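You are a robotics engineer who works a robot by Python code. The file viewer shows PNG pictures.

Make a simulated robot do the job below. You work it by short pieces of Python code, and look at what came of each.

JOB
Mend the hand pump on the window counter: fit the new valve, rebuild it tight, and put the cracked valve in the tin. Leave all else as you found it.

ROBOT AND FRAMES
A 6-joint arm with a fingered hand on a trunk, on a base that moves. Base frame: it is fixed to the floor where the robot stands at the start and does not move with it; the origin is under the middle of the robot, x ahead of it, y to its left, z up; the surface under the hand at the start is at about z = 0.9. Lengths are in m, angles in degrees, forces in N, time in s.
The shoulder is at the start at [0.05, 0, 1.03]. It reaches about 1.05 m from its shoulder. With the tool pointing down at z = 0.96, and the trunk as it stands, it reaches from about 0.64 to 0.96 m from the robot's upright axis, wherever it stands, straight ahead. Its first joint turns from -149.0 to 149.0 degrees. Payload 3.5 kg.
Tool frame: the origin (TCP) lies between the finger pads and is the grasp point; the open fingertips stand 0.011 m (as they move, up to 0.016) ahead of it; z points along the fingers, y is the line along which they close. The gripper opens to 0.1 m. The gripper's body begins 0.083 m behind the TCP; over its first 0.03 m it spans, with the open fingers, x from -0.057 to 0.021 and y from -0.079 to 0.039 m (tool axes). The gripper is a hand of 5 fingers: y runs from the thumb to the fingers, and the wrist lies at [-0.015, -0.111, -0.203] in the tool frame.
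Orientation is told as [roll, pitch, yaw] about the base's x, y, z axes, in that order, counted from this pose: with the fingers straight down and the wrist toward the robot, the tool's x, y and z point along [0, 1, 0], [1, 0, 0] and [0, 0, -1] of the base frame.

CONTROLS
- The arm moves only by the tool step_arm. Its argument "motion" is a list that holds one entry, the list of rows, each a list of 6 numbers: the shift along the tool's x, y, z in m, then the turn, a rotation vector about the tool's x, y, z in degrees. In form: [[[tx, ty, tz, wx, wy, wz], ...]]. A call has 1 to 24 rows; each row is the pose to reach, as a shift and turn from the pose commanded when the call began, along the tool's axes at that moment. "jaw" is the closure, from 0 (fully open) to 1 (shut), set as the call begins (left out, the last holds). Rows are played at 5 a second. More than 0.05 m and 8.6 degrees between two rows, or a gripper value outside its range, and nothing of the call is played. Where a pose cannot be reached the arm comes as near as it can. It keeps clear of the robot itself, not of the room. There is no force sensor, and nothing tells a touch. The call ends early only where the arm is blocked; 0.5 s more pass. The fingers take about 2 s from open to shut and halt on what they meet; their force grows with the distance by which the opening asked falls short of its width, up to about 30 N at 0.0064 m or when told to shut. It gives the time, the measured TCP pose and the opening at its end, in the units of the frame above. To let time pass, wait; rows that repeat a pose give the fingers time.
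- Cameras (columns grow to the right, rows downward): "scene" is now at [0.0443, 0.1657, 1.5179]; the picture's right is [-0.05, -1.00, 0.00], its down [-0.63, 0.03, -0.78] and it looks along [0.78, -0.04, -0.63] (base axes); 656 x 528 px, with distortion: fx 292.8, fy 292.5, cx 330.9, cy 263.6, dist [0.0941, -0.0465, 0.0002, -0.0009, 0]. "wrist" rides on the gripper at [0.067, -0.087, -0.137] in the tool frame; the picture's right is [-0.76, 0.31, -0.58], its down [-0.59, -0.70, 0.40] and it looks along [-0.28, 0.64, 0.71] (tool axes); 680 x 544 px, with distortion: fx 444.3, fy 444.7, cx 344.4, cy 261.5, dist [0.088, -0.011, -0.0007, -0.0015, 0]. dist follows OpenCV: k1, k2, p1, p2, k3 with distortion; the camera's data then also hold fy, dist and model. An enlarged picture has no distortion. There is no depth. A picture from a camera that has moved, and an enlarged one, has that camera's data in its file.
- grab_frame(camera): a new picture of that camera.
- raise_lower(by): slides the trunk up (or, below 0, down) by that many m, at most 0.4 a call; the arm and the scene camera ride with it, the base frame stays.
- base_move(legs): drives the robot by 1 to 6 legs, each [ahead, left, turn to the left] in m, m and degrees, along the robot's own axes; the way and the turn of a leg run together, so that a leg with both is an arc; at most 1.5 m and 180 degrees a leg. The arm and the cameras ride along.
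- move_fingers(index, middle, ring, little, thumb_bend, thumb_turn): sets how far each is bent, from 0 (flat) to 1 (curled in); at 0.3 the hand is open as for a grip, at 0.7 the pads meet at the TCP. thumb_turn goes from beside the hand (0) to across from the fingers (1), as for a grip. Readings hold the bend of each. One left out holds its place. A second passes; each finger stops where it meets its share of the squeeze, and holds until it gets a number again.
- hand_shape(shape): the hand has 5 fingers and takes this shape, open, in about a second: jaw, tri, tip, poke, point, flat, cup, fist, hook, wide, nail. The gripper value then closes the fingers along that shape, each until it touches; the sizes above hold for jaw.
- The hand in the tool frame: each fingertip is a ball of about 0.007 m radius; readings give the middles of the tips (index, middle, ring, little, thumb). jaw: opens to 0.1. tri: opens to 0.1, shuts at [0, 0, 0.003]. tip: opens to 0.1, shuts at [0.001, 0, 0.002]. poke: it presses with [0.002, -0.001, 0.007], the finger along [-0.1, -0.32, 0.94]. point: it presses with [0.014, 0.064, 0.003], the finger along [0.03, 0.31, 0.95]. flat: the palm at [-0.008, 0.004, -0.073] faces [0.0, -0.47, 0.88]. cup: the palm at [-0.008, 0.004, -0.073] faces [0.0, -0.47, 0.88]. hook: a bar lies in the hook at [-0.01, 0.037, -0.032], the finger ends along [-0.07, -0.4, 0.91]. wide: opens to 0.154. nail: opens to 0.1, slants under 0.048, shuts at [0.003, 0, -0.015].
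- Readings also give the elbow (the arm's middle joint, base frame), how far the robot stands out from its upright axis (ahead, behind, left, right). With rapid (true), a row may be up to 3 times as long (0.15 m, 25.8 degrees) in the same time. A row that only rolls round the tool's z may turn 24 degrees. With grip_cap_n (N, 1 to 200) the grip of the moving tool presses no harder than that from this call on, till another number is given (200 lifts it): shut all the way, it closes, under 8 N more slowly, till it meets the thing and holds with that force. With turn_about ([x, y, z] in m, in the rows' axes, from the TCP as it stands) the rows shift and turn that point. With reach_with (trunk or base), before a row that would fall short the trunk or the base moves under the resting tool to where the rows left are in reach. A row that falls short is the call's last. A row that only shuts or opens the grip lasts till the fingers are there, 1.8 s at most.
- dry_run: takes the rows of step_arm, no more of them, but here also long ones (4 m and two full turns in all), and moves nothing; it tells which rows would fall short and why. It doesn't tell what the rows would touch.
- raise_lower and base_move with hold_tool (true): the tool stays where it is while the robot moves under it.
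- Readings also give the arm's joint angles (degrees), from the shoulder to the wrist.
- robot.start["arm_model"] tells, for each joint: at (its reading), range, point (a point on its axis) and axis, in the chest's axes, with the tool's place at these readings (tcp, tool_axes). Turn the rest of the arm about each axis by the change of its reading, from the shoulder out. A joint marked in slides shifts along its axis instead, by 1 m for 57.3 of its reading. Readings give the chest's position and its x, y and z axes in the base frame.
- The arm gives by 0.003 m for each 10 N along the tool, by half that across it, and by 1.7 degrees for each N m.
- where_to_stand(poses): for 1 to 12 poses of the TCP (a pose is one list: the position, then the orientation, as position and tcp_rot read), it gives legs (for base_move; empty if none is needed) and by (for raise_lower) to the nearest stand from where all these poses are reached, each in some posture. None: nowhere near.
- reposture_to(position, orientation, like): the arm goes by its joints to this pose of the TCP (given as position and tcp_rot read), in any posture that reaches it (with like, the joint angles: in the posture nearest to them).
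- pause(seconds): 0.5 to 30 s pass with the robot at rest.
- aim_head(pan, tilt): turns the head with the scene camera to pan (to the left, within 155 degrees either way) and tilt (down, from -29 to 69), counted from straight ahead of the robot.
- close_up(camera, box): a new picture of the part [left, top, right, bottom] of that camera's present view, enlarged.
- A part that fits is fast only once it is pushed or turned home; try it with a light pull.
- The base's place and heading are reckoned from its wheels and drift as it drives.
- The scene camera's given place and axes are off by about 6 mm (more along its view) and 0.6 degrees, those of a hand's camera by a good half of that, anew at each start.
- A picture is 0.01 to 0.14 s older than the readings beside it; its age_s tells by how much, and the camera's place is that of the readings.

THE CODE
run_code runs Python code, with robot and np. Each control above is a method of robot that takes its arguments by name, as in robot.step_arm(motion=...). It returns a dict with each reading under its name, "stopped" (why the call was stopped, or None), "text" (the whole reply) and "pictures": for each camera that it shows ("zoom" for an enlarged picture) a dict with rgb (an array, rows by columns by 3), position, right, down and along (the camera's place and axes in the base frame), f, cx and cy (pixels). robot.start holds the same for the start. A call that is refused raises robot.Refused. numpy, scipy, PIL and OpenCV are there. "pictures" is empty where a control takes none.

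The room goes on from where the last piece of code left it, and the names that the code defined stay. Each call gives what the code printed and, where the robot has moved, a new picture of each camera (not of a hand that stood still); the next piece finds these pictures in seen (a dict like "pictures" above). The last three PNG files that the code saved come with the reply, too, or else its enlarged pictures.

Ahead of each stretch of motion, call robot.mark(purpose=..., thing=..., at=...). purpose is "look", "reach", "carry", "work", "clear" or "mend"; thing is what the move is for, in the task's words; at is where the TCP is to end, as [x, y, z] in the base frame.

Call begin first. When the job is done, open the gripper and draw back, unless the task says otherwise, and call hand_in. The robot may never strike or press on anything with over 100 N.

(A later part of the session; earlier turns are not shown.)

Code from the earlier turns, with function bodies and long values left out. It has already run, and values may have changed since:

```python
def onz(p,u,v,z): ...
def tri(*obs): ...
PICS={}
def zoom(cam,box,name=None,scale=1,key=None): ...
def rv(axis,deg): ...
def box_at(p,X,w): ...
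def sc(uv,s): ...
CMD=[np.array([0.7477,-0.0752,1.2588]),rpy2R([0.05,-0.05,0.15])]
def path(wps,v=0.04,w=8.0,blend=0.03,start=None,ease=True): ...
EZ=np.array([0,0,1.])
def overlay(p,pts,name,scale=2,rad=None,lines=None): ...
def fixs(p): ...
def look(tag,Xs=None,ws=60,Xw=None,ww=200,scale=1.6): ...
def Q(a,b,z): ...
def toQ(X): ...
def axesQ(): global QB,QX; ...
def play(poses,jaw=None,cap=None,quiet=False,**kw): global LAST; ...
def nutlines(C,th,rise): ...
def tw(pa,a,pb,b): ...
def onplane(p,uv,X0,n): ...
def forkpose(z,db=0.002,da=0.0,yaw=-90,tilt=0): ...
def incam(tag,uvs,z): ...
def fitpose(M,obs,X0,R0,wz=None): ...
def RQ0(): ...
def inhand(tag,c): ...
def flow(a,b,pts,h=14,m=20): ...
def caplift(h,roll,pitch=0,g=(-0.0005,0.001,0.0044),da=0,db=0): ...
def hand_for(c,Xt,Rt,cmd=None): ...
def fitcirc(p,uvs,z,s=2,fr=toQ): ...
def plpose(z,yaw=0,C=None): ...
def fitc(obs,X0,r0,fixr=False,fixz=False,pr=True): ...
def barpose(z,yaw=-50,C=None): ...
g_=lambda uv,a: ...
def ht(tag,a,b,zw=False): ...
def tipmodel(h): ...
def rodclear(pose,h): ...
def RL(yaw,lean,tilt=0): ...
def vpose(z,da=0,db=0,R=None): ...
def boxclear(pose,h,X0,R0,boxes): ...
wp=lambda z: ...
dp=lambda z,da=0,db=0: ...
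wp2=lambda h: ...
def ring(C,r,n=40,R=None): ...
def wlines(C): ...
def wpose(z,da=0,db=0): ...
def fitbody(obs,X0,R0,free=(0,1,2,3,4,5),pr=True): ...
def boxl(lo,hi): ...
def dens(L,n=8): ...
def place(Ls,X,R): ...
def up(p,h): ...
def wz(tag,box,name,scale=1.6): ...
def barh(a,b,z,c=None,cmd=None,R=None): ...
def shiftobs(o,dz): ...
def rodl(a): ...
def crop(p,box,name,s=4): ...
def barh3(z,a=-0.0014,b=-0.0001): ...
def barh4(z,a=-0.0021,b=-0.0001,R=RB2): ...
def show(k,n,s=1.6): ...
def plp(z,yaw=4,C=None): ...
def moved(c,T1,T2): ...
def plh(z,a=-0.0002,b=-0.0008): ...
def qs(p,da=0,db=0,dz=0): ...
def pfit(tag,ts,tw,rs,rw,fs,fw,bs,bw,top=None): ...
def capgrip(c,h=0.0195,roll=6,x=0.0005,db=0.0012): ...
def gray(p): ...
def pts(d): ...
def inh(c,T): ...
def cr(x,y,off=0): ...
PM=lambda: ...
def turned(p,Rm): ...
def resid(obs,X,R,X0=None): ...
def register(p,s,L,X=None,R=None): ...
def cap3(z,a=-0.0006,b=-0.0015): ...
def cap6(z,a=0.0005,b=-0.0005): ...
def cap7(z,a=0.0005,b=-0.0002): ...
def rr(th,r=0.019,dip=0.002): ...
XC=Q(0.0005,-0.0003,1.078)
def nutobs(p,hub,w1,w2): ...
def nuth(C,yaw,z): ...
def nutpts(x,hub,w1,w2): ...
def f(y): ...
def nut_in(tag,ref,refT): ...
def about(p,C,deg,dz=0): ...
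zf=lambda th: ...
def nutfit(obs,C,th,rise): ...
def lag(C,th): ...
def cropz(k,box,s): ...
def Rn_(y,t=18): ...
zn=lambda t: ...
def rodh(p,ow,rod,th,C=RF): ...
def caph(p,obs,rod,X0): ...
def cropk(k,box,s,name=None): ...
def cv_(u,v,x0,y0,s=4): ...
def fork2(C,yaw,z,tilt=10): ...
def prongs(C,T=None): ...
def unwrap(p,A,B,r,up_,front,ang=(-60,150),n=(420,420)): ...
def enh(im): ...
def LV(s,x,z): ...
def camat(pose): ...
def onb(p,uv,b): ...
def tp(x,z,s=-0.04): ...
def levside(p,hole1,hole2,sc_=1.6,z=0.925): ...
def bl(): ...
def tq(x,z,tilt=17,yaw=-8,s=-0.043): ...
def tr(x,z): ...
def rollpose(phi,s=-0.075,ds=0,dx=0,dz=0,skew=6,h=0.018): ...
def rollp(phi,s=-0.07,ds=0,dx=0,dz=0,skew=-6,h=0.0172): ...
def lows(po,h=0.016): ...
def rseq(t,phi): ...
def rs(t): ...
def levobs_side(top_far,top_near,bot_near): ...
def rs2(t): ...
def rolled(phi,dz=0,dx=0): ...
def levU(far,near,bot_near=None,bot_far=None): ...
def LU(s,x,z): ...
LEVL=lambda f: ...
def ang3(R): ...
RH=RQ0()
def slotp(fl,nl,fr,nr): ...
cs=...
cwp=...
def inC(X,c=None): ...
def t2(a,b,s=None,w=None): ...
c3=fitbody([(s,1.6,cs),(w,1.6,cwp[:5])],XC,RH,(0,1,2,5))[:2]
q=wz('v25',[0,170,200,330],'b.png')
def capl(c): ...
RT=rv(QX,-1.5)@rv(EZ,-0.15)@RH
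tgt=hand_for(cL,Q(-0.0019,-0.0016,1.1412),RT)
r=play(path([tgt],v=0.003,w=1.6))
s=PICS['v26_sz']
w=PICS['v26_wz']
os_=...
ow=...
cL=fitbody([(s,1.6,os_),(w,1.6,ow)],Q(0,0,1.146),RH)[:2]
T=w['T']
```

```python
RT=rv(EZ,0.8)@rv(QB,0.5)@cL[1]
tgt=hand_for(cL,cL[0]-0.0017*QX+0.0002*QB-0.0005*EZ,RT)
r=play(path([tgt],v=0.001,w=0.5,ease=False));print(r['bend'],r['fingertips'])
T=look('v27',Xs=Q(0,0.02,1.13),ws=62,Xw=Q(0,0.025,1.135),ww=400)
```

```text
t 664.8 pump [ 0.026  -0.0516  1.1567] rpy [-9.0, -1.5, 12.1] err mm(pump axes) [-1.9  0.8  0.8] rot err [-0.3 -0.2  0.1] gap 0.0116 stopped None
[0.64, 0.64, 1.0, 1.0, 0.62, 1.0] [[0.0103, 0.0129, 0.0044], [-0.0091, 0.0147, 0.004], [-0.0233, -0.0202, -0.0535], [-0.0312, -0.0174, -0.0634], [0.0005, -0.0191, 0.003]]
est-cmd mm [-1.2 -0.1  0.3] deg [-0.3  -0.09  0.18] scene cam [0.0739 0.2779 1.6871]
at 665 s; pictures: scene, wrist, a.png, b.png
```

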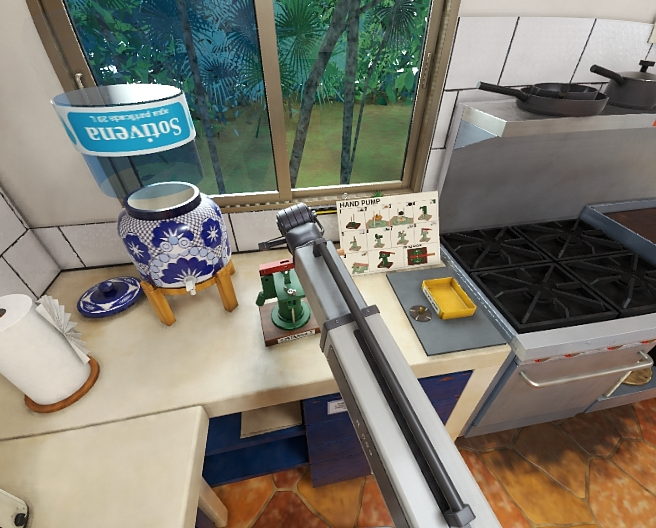

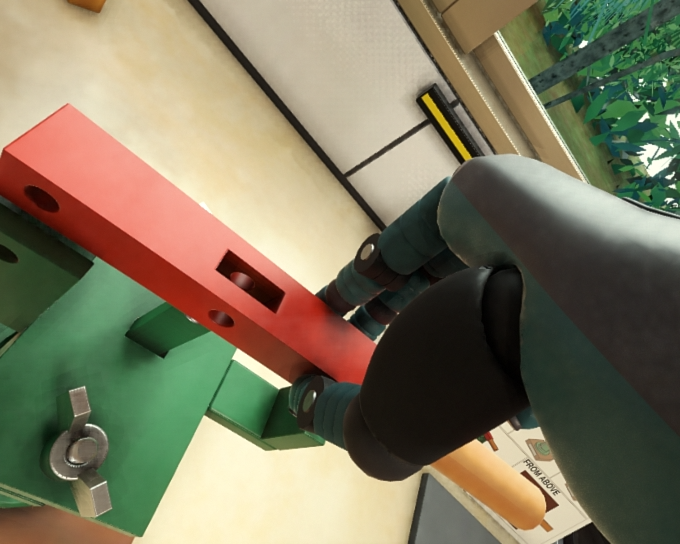

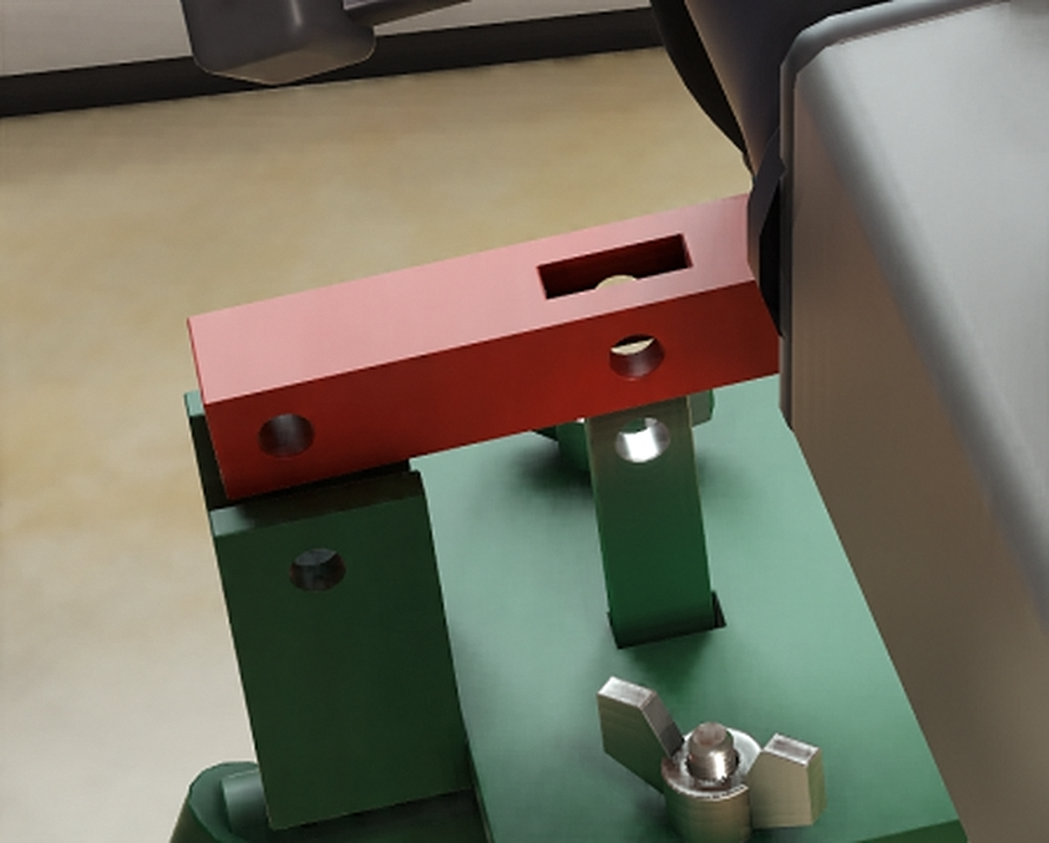

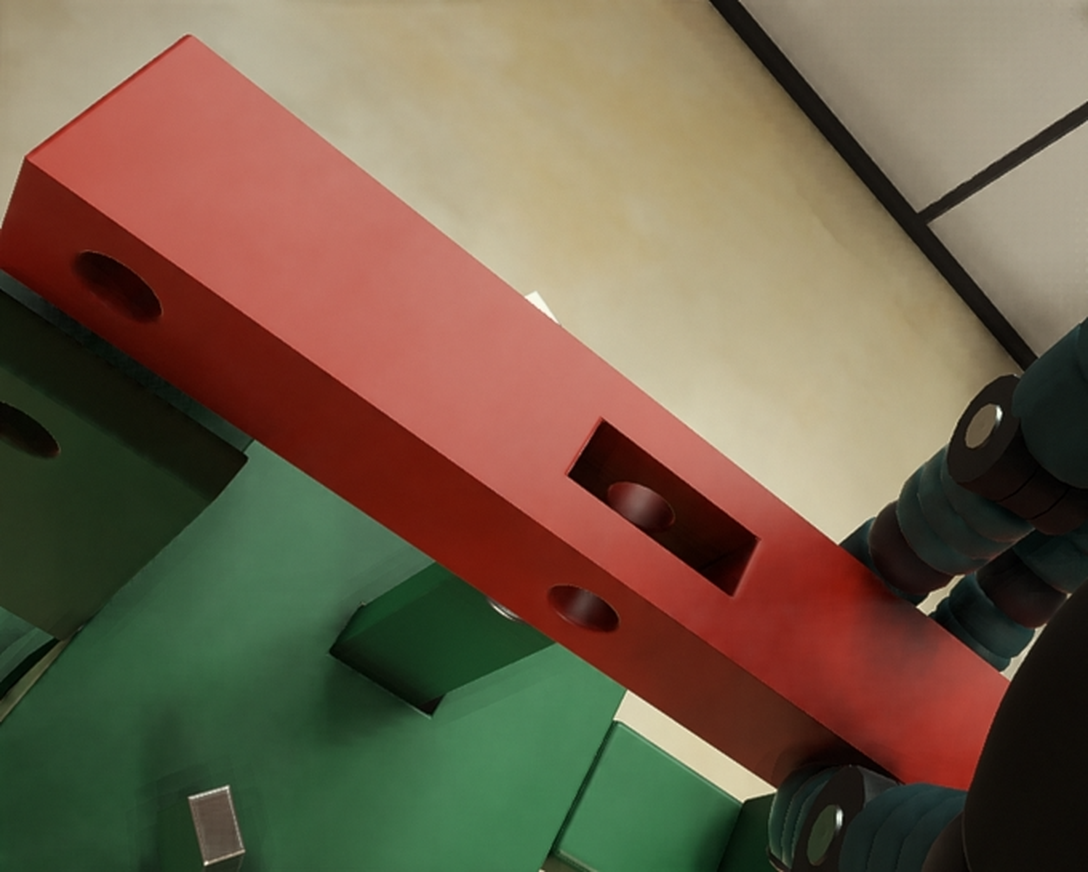

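```python
s=PICS['v27_sz'];w=PICS['v27_wz']
os_=[('p',(0.012,0.072,0.022),(188,317)),('p',(-0.012,0.072,0.022),(206,404)),('p',(-0.012,0.072,0),(229,499)),('p',(-0.012,0.06,0.011),(286,435)),('p',(-0.012,0,0.011),(637,356))]+levU([(747,194)],[(752,281)],[(777,374)])+slotp((537,266),(547,298),(683,234),(692,266))
ow=[('p',(-0.012,0.072,0.022),(25,158)),('p',(0.012,0.072,0.022),(190,34)),('p',(-0.012,0.06,0.011),(117,286)),('p',(-0.012,0,0.011),(584,608))]+slotp((602,417),(567,475),(760,538),(736,597))+levU([(1005,674)],[(890,770)],[(0,270),(775,786)])
cL=fitbody([(s,1.6,os_),(w,1.6,ow)],Q(0,0,1.146),RH)[:2];print(ang3(cL[1]))
for n,a,b in [('inner corner',(418,471),(247,459)),('outer corner',(424,497),(213,502)),('sNL',(618,648),(329,651)),('sNR',(725,626),(432,716)),('lever piv hole',(286,435),(117,286)),('lever link hole',(637,356),(584,608)),('lev corner',(206,404),(25,158))]:
    print(n,t2(a,b,s,w))
for x in [(-0.012,0.072,0),(-0.012,0.04,0),(-0.012,0,0),(0,0,0)]: print(toQ(cL[0]+cL[1]@np.array(x)))
# inner edge of the near cheek, seen in both
for uv in [(0,288),(247,459)]: print('wrist',toQ(onz(w,*sc(uv,1.6),1.135)))
for uv in [(210,511),(418,471)]: print('scene',toQ(onz(s,*sc(uv,1.6),1.135)))
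```

```text
Q [-0.0026 -0.0016  1.1403] P [ 0.0198 -0.0097  1.1403] rot about a,b,z (Q) [-2.53 -0.03 -0.7 ] res mm max/rms 1.55 0.45
roll -0.0 pitch(pivot end up) -2.5 Qyaw -0.7
inner corner (array([-0.0166,  0.0387,  1.1382]), 0.0003)
outer corner (array([-0.0226,  0.0386,  1.1374]), 0.0004)
sNL (array([-0.0076,  0.0082,  1.0803]), 0.0003)
sNR (array([-0.0077, -0.0115,  1.0802]), 0.0003)
lever piv hole (array([-0.0146,  0.0591,  1.1501]), 0.0003)
lever link hole (array([-0.0149, -0.0005,  1.1519]), 0.0001)
lev corner (array([-0.0147,  0.0709,  1.16  ]), 0.0004)
[-0.0138  0.0705  1.1371]
[-0.0141  0.0385  1.1385]
[-0.0146 -0.0014  1.1402]
[-0.0026 -0.0016  1.1403]
wrist [-0.0146  0.0676  1.135 ]
wrist [-0.015   0.0382  1.135 ]
scene [-0.0119  0.074   1.135 ]
scene [-0.0127  0.0387  1.135 ]
at 665 s; pictures: none, as the robot has not moved
```

```python
r=play([up(CMD,-h) for h in (0.001,0.003,0.005,0.007,0.009)]);print(r['bend'],r['fingertips'])
T=look('v28',Xs=Q(0,0.02,1.13),ws=62,Xw=Q(0,0.025,1.135),ww=400)
```

```text
t 666.4 pump [ 0.0278 -0.0517  1.1479] rpy [-8.7, -1.5, 11.9] err mm(pump axes) [-0.1  0.6  1. ] rot err [ 0.  -0.1 -0.1] gap 0.0124 stopped None
[0.64, 0.64, 1.0, 1.0, 0.62, 1.0] [[0.0086, 0.0132, 0.0044], [-0.0091, 0.0147, 0.004], [-0.0233, -0.0202, -0.0535], [-0.0312, -0.0174, -0.0634], [0.0005, -0.0191, 0.003]]
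est-cmd mm [-0.5  0.6  0.9] deg [ 0.01 -0.08  0.  ] scene cam [0.0737 0.2778 1.6871]
at 666 s; pictures: scene, wrist, a.png, b.png
```

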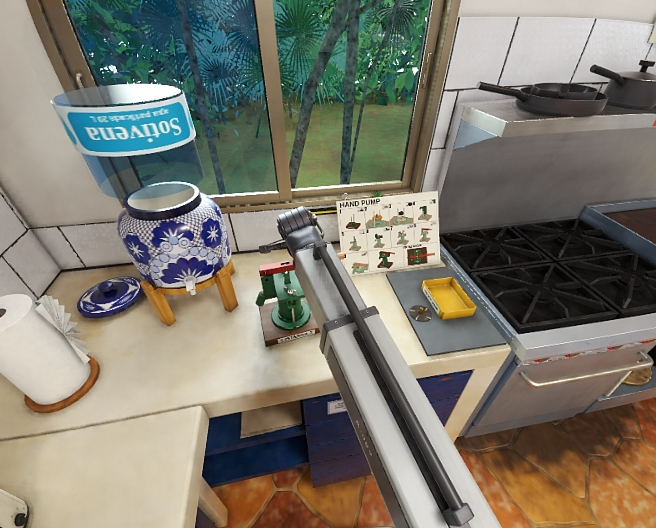

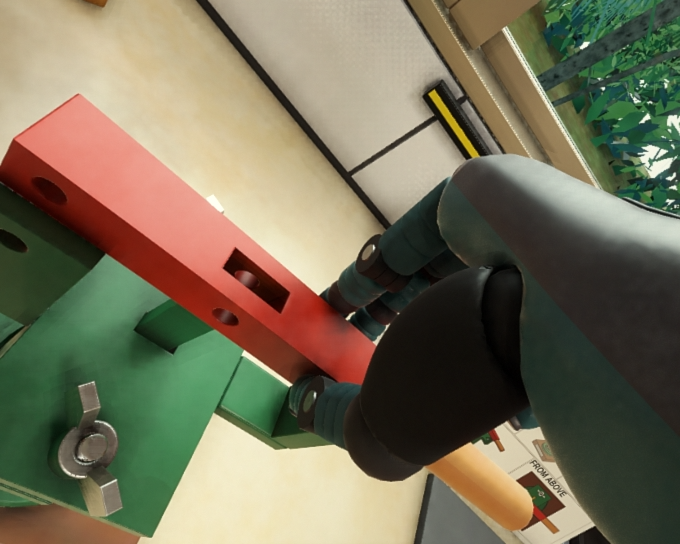

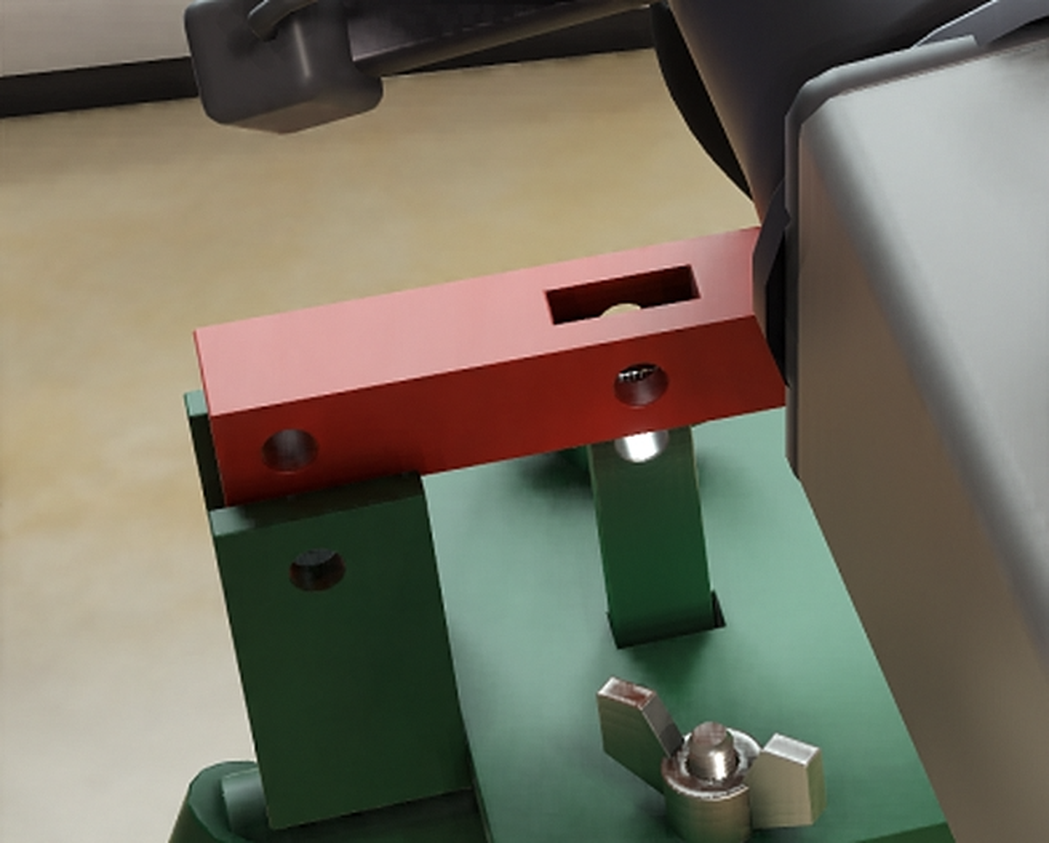

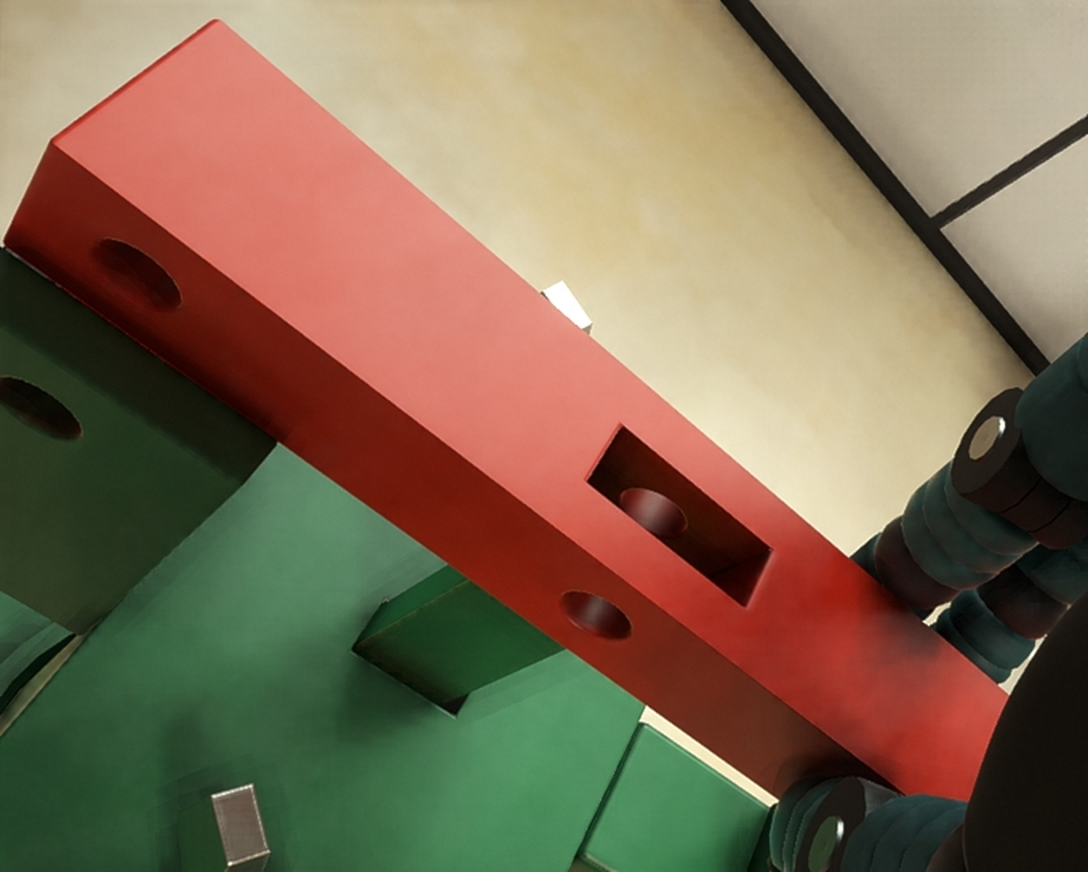

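```python
q=wz('v28',[0,160,125,260],'b.png')
s=PICS['v28_s'];q2=zoom('scene',box_at(s,Q(-0.012,0.056,1.138),24),'a.png',1.6);PICS['v28_sz2']=dict(fixs(q2),raw=q2)
from PIL import Image
im=np.array(Image.open('b.png')).astype(float);Image.fromarray((255*(im/255)**0.5).astype(np.uint8)).save('b.png')
im=np.array(Image.open('a.png')).astype(float);Image.fromarray((255*(im/255)**0.6).astype(np.uint8)).save('a.png')
```

```text
at 666 s; pictures: b.png, a.png
```

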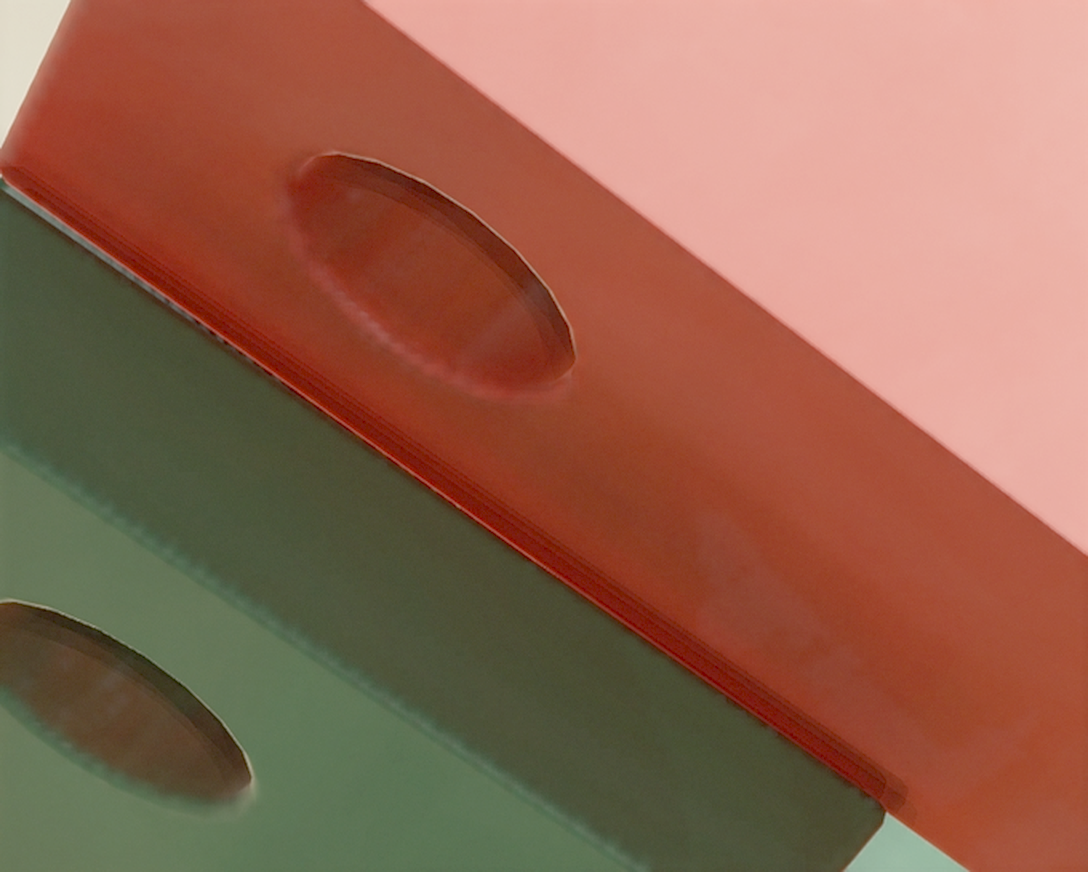

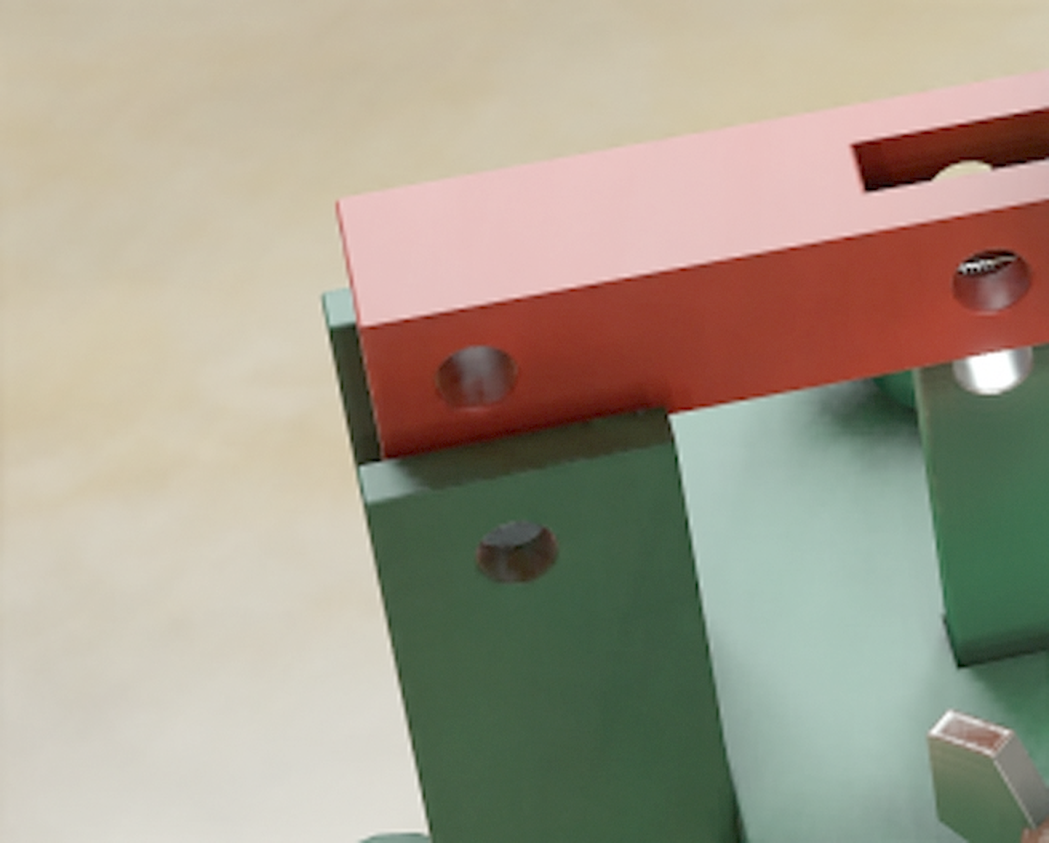

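```python
s=PICS['v28_sz'];w=PICS['v28_wz']
os_=[('p',(0.012,0.072,0.022),(194,329)),('p',(-0.012,0.072,0.022),(211,416)),('p',(-0.012,0.06,0.011),(289,451)),('p',(-0.012,0,0.011),(641,384))]+levU([(757,227)],[(752,316)],[(426,475),(783,407)])+slotp((544,291),(555,324),(692,265),(701,298))
ow=[('p',(-0.012,0.072,0.022),(51,141)),('p',(0.012,0.072,0.022),(217,19)),('p',(-0.012,0.072,0),(3,244)),('p',(-0.012,0.06,0.011),(136,274)),('p',(-0.012,0,0.011),(595,615))]+slotp((622,423),(585,480),(773,550),(747,608))+levU([(1005,690)],[(890,785)],[(280,444),(775,798)])
cL=fitbody([(s,1.6,os_),(w,1.6,ow)],Q(0,0,1.135),RH)[:2];print(ang3(cL[1]))
cw=fitbody([(w,1.6,ow)],Q(0,0,1.135),RH)[:2];print(ang3(cw[1]))
for n,a,b in [('inner corner',(418,471),(277,443)),('outer corner',(424,497),(242,486)),('cheek hole',(317,569),(38,408)),('sNL',(618,648),(351,650)),('sNR',(725,626),(456,717)),('lever piv hole',(289,451),(136,274)),('lever link hole',(641,384),(595,615)),('lev corner',(211,416),(51,141))]:
    print(n,t2(a,b,s,w))
for x in [(-0.012,0.072,0),(-0.012,0.04,0),(-0.012,0,0),(0,0,0),(0.012,0.072,0),(0.012,0.04,0)]: print(toQ(cL[0]+cL[1]@np.array(x)),toQ(cw[0]+cw[1]@np.array(x)))
for uv in [(0,245),(277,443)]: print('wrist',toQ(onz(w,*sc(uv,1.6),1.136)))
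for uv in [(210,511),(418,471),(190,415)]: print('scene',toQ(onz(s,*sc(uv,1.6),1.136)))
show('glc_sz','a.png');show('glc_wz','b.png');show('r2_top','c.png')
```

```text
Q [-0.0008 -0.0012  1.1329] P [ 0.0216 -0.009   1.1329] rot about a,b,z (Q) [-0.11 -0.64 -1.56] res mm max/rms 0.64 0.23
roll -0.6 pitch(pivot end up) -0.1 Qyaw -1.6
Q [-0.001  -0.0012  1.1331] P [ 0.0214 -0.0091  1.1331] rot about a,b,z (Q) [-0.88 -0.62 -2.02] res mm max/rms 0.54 0.19
roll -0.6 pitch(pivot end up) -0.9 Qyaw -2.0
inner corner (array([-0.0134,  0.0387,  1.1356]), 0.0)
outer corner (array([-0.0196,  0.0388,  1.1348]), 0.0001)
cheek hole (array([-0.02  ,  0.0587,  1.1242]), 0.0001)
sNL (array([-0.0055,  0.0083,  1.0783]), 0.0)
sNR (array([-0.0057, -0.0115,  1.0782]), 0.0001)
lever piv hole (array([-0.0112,  0.0594,  1.1439]), 0.0001)
lever link hole (array([-0.0127, -0.0009,  1.1439]), 0.0001)
lev corner (array([-0.0114,  0.0709,  1.1549]), 0.0001)
[-0.0108  0.0711  1.1326] [-0.0104  0.0711  1.1319]
[-0.0117  0.0391  1.1327] [-0.0115  0.0391  1.1323]
[-0.0128 -0.0009  1.1327] [-0.013  -0.0008  1.1329]
[-0.0008 -0.0012  1.1329] [-0.001  -0.0012  1.1331]
[0.0131 0.0705 1.1329] [0.0136 0.0703 1.1321]
[0.0123 0.0385 1.1329] [0.0124 0.0383 1.1326]
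wrist [-0.0129  0.0706  1.136 ]
wrist [-0.0137  0.0388  1.136 ]
scene [-0.0131  0.0741  1.136 ]
scene [-0.0139  0.0388  1.136 ]
scene [0.0134 0.0739 1.136 ]
at 666 s; pictures: a.png, b.png, c.png
```

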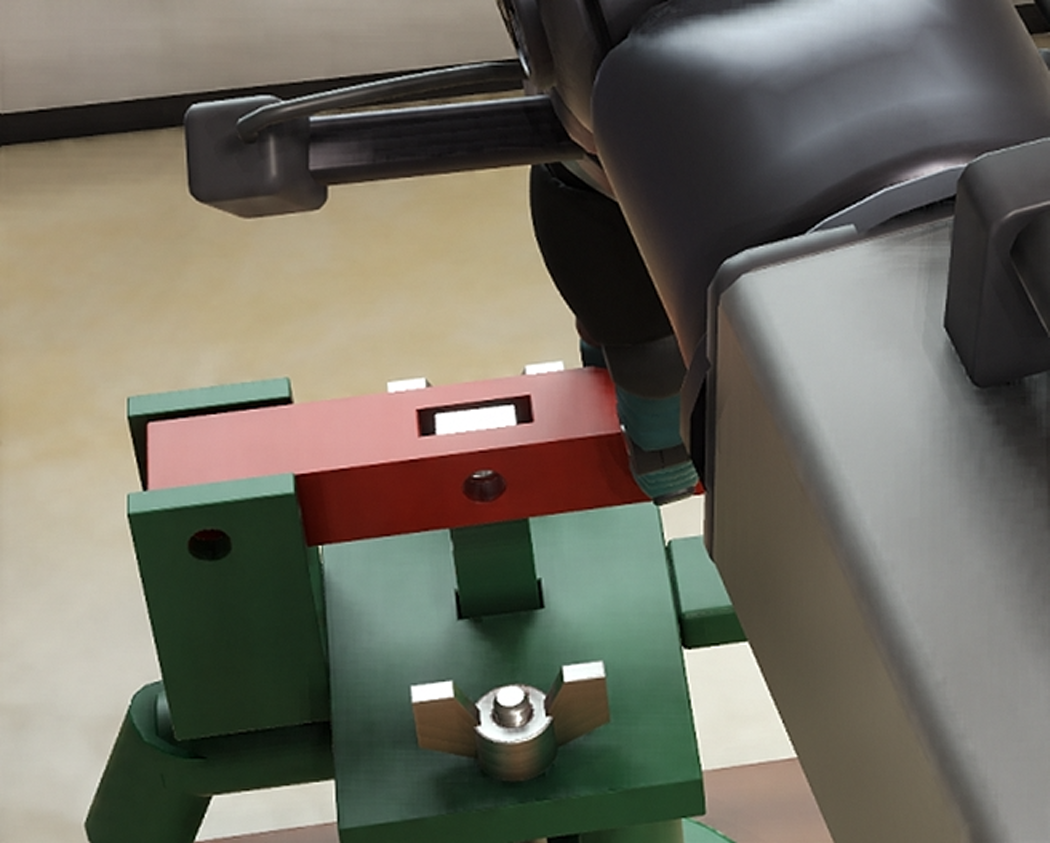

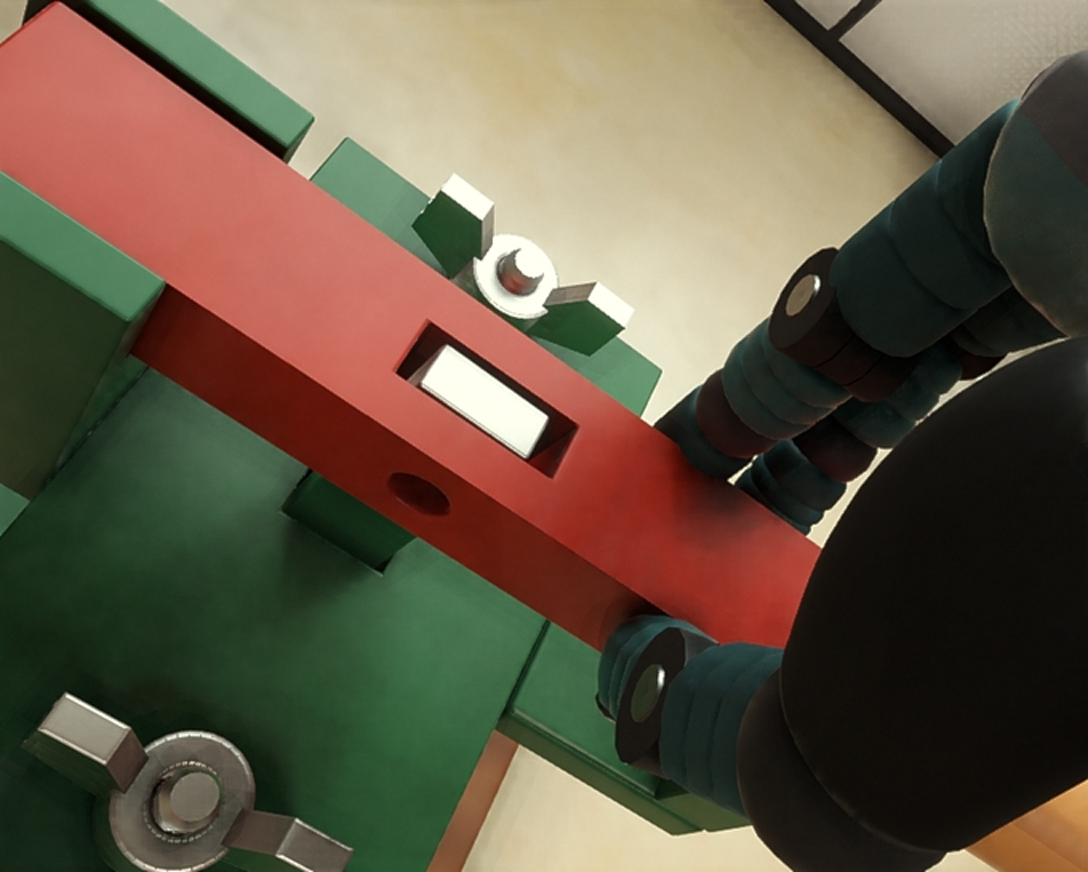

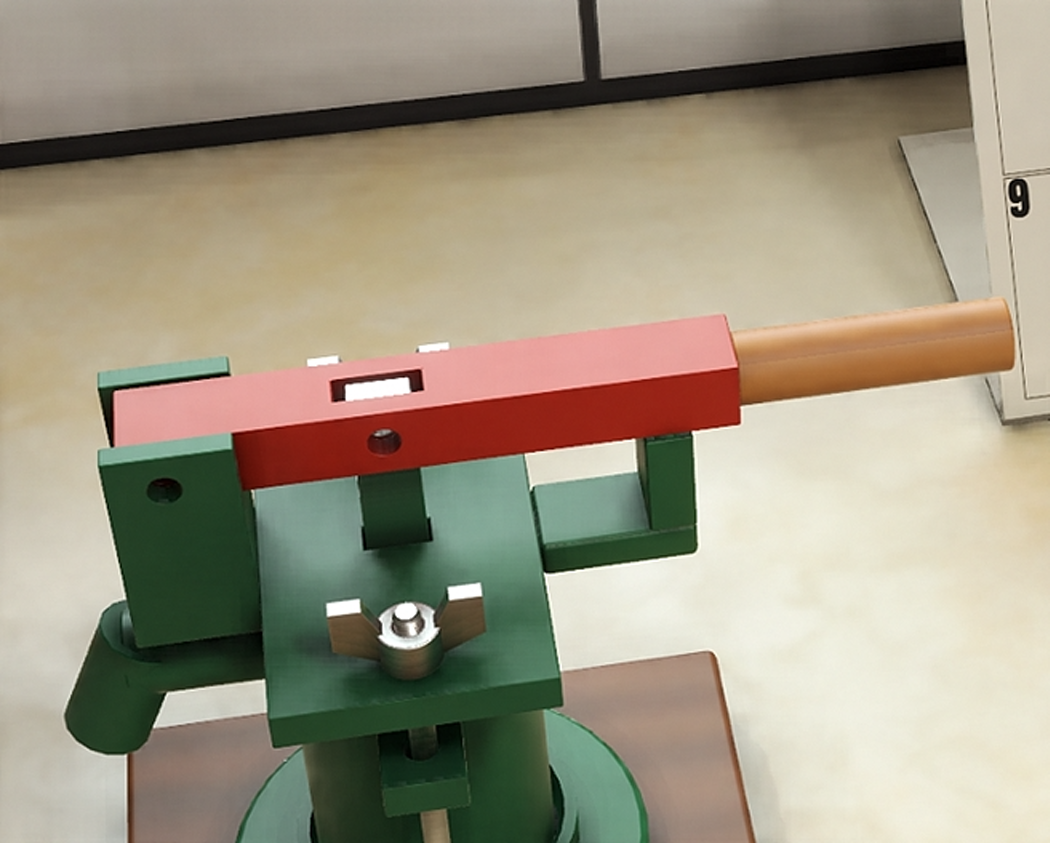

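```python
RT=rv(EZ,0.8)@cL[1]
tgt=hand_for(cL,cL[0]-0.0003*QX-0.0004*QB-0.016*EZ,RT)
rows=path([(0.7*CMD[0]+0.3*tgt[0],tgt[1]),tgt],v=0.003,w=0.5,blend=0.001)
r=play(rows);print(r['bend'],r['fingertips'])
T=look('v29',Xs=Q(0,0.02,1.125),ws=62,Xw=Q(0,0.025,1.125),ww=400)
```

```text
t 668.1 pump [ 0.0284 -0.0523  1.1299] rpy [-8.7, -1.5, 12.5] err mm(pump axes) [ 0.1  0.4 -1. ] rot err [ 0.  -0.1 -0.3] gap 0.0125 stopped None
[0.64, 0.64, 1.0, 1.0, 0.62, 1.0] [[0.0092, 0.0137, 0.0036], [-0.0091, 0.0147, 0.004], [-0.0233, -0.0202, -0.0535], [-0.0312, -0.0174, -0.0634], [0.0005, -0.0191, 0.003]]
est-cmd mm [-0.6  0.3  0. ] deg [ 0.02 -0.1  -0.21] scene cam [0.0738 0.2778 1.6871]
at 668 s; pictures: scene, wrist, a.png, b.png
```

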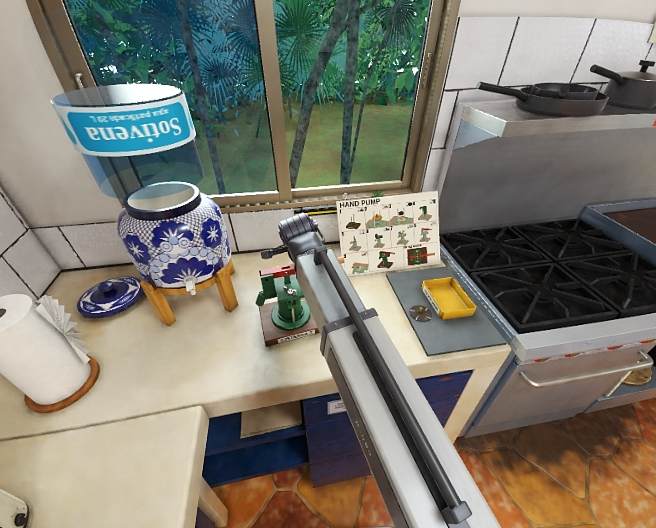

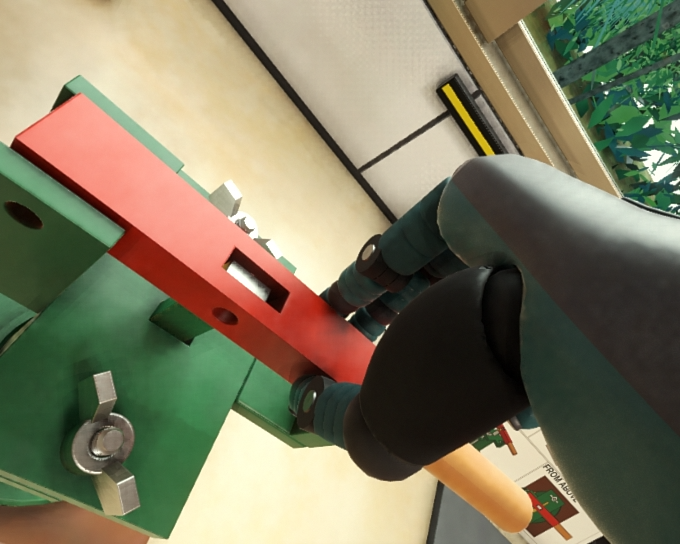

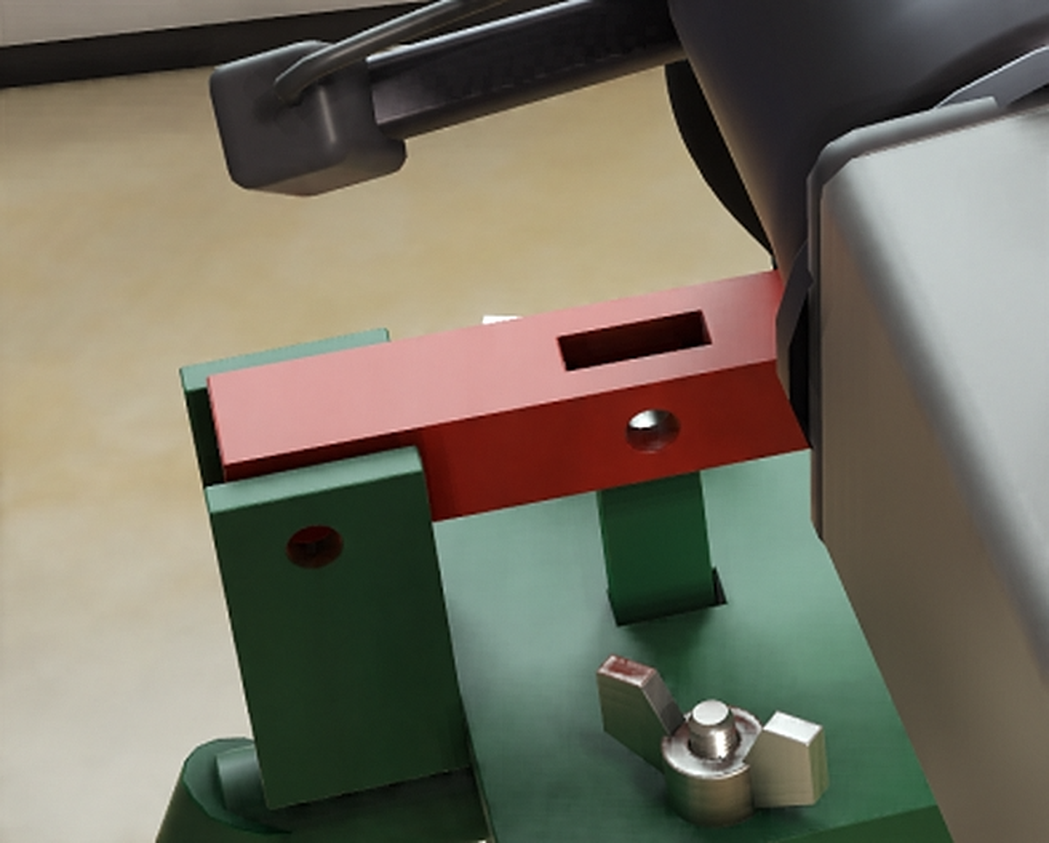

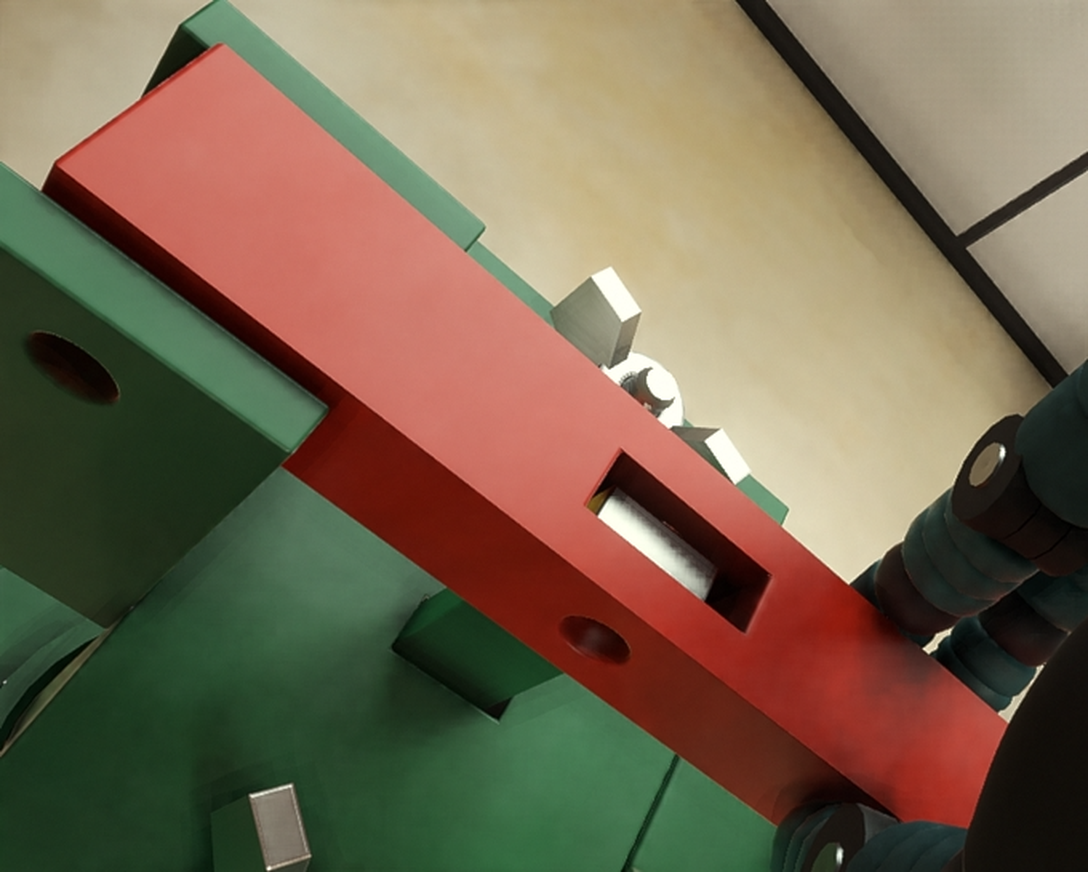

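```python
s=PICS['v29_sz'];w=PICS['v29_wz']
os_=[('p',(0.012,0.072,0.022),(206,377)),('p',(-0.012,0.072,0.022),(224,465)),('p',(-0.012,0,0.011),(653,430))]+levU([(775,271)],[(775,360)],[(436,521),(808,449)])+slotp((556,337),(567,371),(703,310),(713,343))
ow=[('p',(-0.012,0.072,0.022),(53,166)),('p',(0.012,0.072,0.022),(219,43)),('p',(-0.012,0,0.011),(594,640))]+slotp((621,448),(584,505),(772,575),(747,633))+levU([(1005,715)],[(890,811)],[(284,467),(775,824)])
cL=fitbody([(s,1.6,os_),(w,1.6,ow)],Q(0,0,1.12),RH)[:2];print(ang3(cL[1]))
for n,a,b in [('inner corner',(416,446),(329,407)),('outer corner',(422,471),(293,452)),('far inner',(389,347),(466,252)),('far outer',(386,328),(485,228)),('far outer L',(179,369),(219,-2)),('cheek hole',(314,546),(72,367)),('sNL',(618,626),(391,648)),('sNR',(727,603),(499,721)),('lever link hole',(653,430),(594,640)),('lev corner',(224,465),(53,166)),('lev corner far',(206,377),(219,43))]:
    print(n,t2(a,b,s,w))
for x in [(-0.012,0.06,0.011),(0.012,0.06,0.011),(-0.012,0,0.011),(0,-0.079,0),(0,0.072,0)]: print(x,toQ(cL[0]+cL[1]@np.array(x)))
print('plunger top',[toQ(onz(w,*sc(uv,1.6),1.1335)).round(4) for uv in [(616,487),(597,516),(716,571),(703,599)]])
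q=wz('v29',[0,70,200,230],'b.png')
im=np.array(Image.open('b.png')).astype(float);Image.fromarray((255*(im/255)**0.55).astype(np.uint8)).save('b.png')
```

```text
Q [-0.001  -0.0017  1.1167] P [ 0.0214 -0.0096  1.1167] rot about a,b,z (Q) [-0.4  -1.   -1.35] res mm max/rms 0.87 0.34
roll -1.0 pitch(pivot end up) -0.4 Qyaw -1.4
inner corner (array([-0.0144,  0.0389,  1.1364]), 0.0001)
outer corner (array([-0.0206,  0.0389,  1.136 ]), 0.0002)
far inner (array([0.0123, 0.0387, 1.1372]), 0.0003)
far outer (array([0.0155, 0.0387, 1.1389]), 0.0001)
far outer L (array([0.0188, 0.074 , 1.136 ]), 0.0005)
cheek hole (array([-0.0207,  0.0587,  1.1247]), 0.0001)
sNL (array([-0.0062,  0.0085,  1.0788]), 0.0)
sNR (array([-0.0064, -0.0113,  1.0787]), 0.0001)
lever link hole (array([-0.0137, -0.001 ,  1.1284]), 0.0002)
lev corner (array([-0.0126,  0.0703,  1.1391]), 0.0004)
lev corner far (array([0.0111, 0.07  , 1.1393]), 0.0005)
(-0.012, 0.06, 0.011) [-0.0118  0.0586  1.127 ]
(0.012, 0.06, 0.011) [0.0122 0.0581 1.1275]
(-0.012, 0, 0.011) [-0.0132 -0.0014  1.1275]
(0, -0.079, 0) [-0.0029 -0.0807  1.1172]
(0, 0.072, 0) [0.0007 0.0703 1.1162]
plunger top [array([0.0021, 0.0079, 1.1335]), array([-0.0029,  0.0081,  1.1335]), array([ 0.0015, -0.009 ,  1.1335]), array([-0.0031, -0.009 ,  1.1335])]
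at 668 s; pictures: b.png
```

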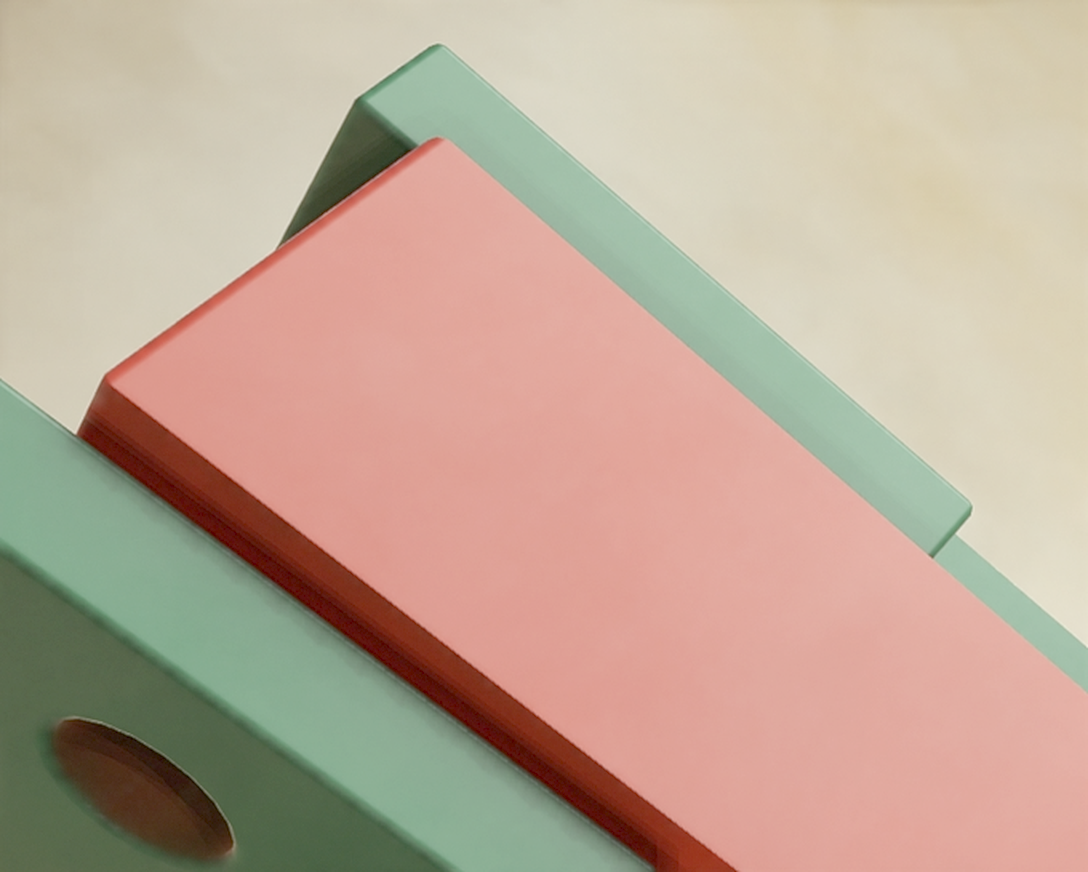

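```python
r=play([up(CMD,-h) for h in (0.0015,0.003,0.0045,0.005)]);print(r['bend'],r['fingertips'])
T=look('v30',Xs=Q(0,0.02,1.125),ws=62,Xw=Q(0,0.025,1.125),ww=400)
```

```text
t 669.1 pump [ 0.0286 -0.0522  1.1275] rpy [-8.7, -1.5, 12.5] err mm(pump axes) [0.4 0.5 1.6] rot err [ 0.  -0.1 -0.3] gap 0.0125 stopped None
[0.64, 0.64, 1.0, 1.0, 0.62, 1.0] [[0.0087, 0.0133, 0.0045], [-0.0091, 0.0147, 0.004], [-0.0233, -0.0202, -0.0535], [-0.0312, -0.0174, -0.0634], [0.0005, -0.0191, 0.003]]
est-cmd mm [-0.1  0.5  1.8] deg [-0.02 -0.08 -0.22] scene cam [0.0733 0.2777 1.6872]
at 669 s; pictures: scene, wrist, a.png, b.png
```

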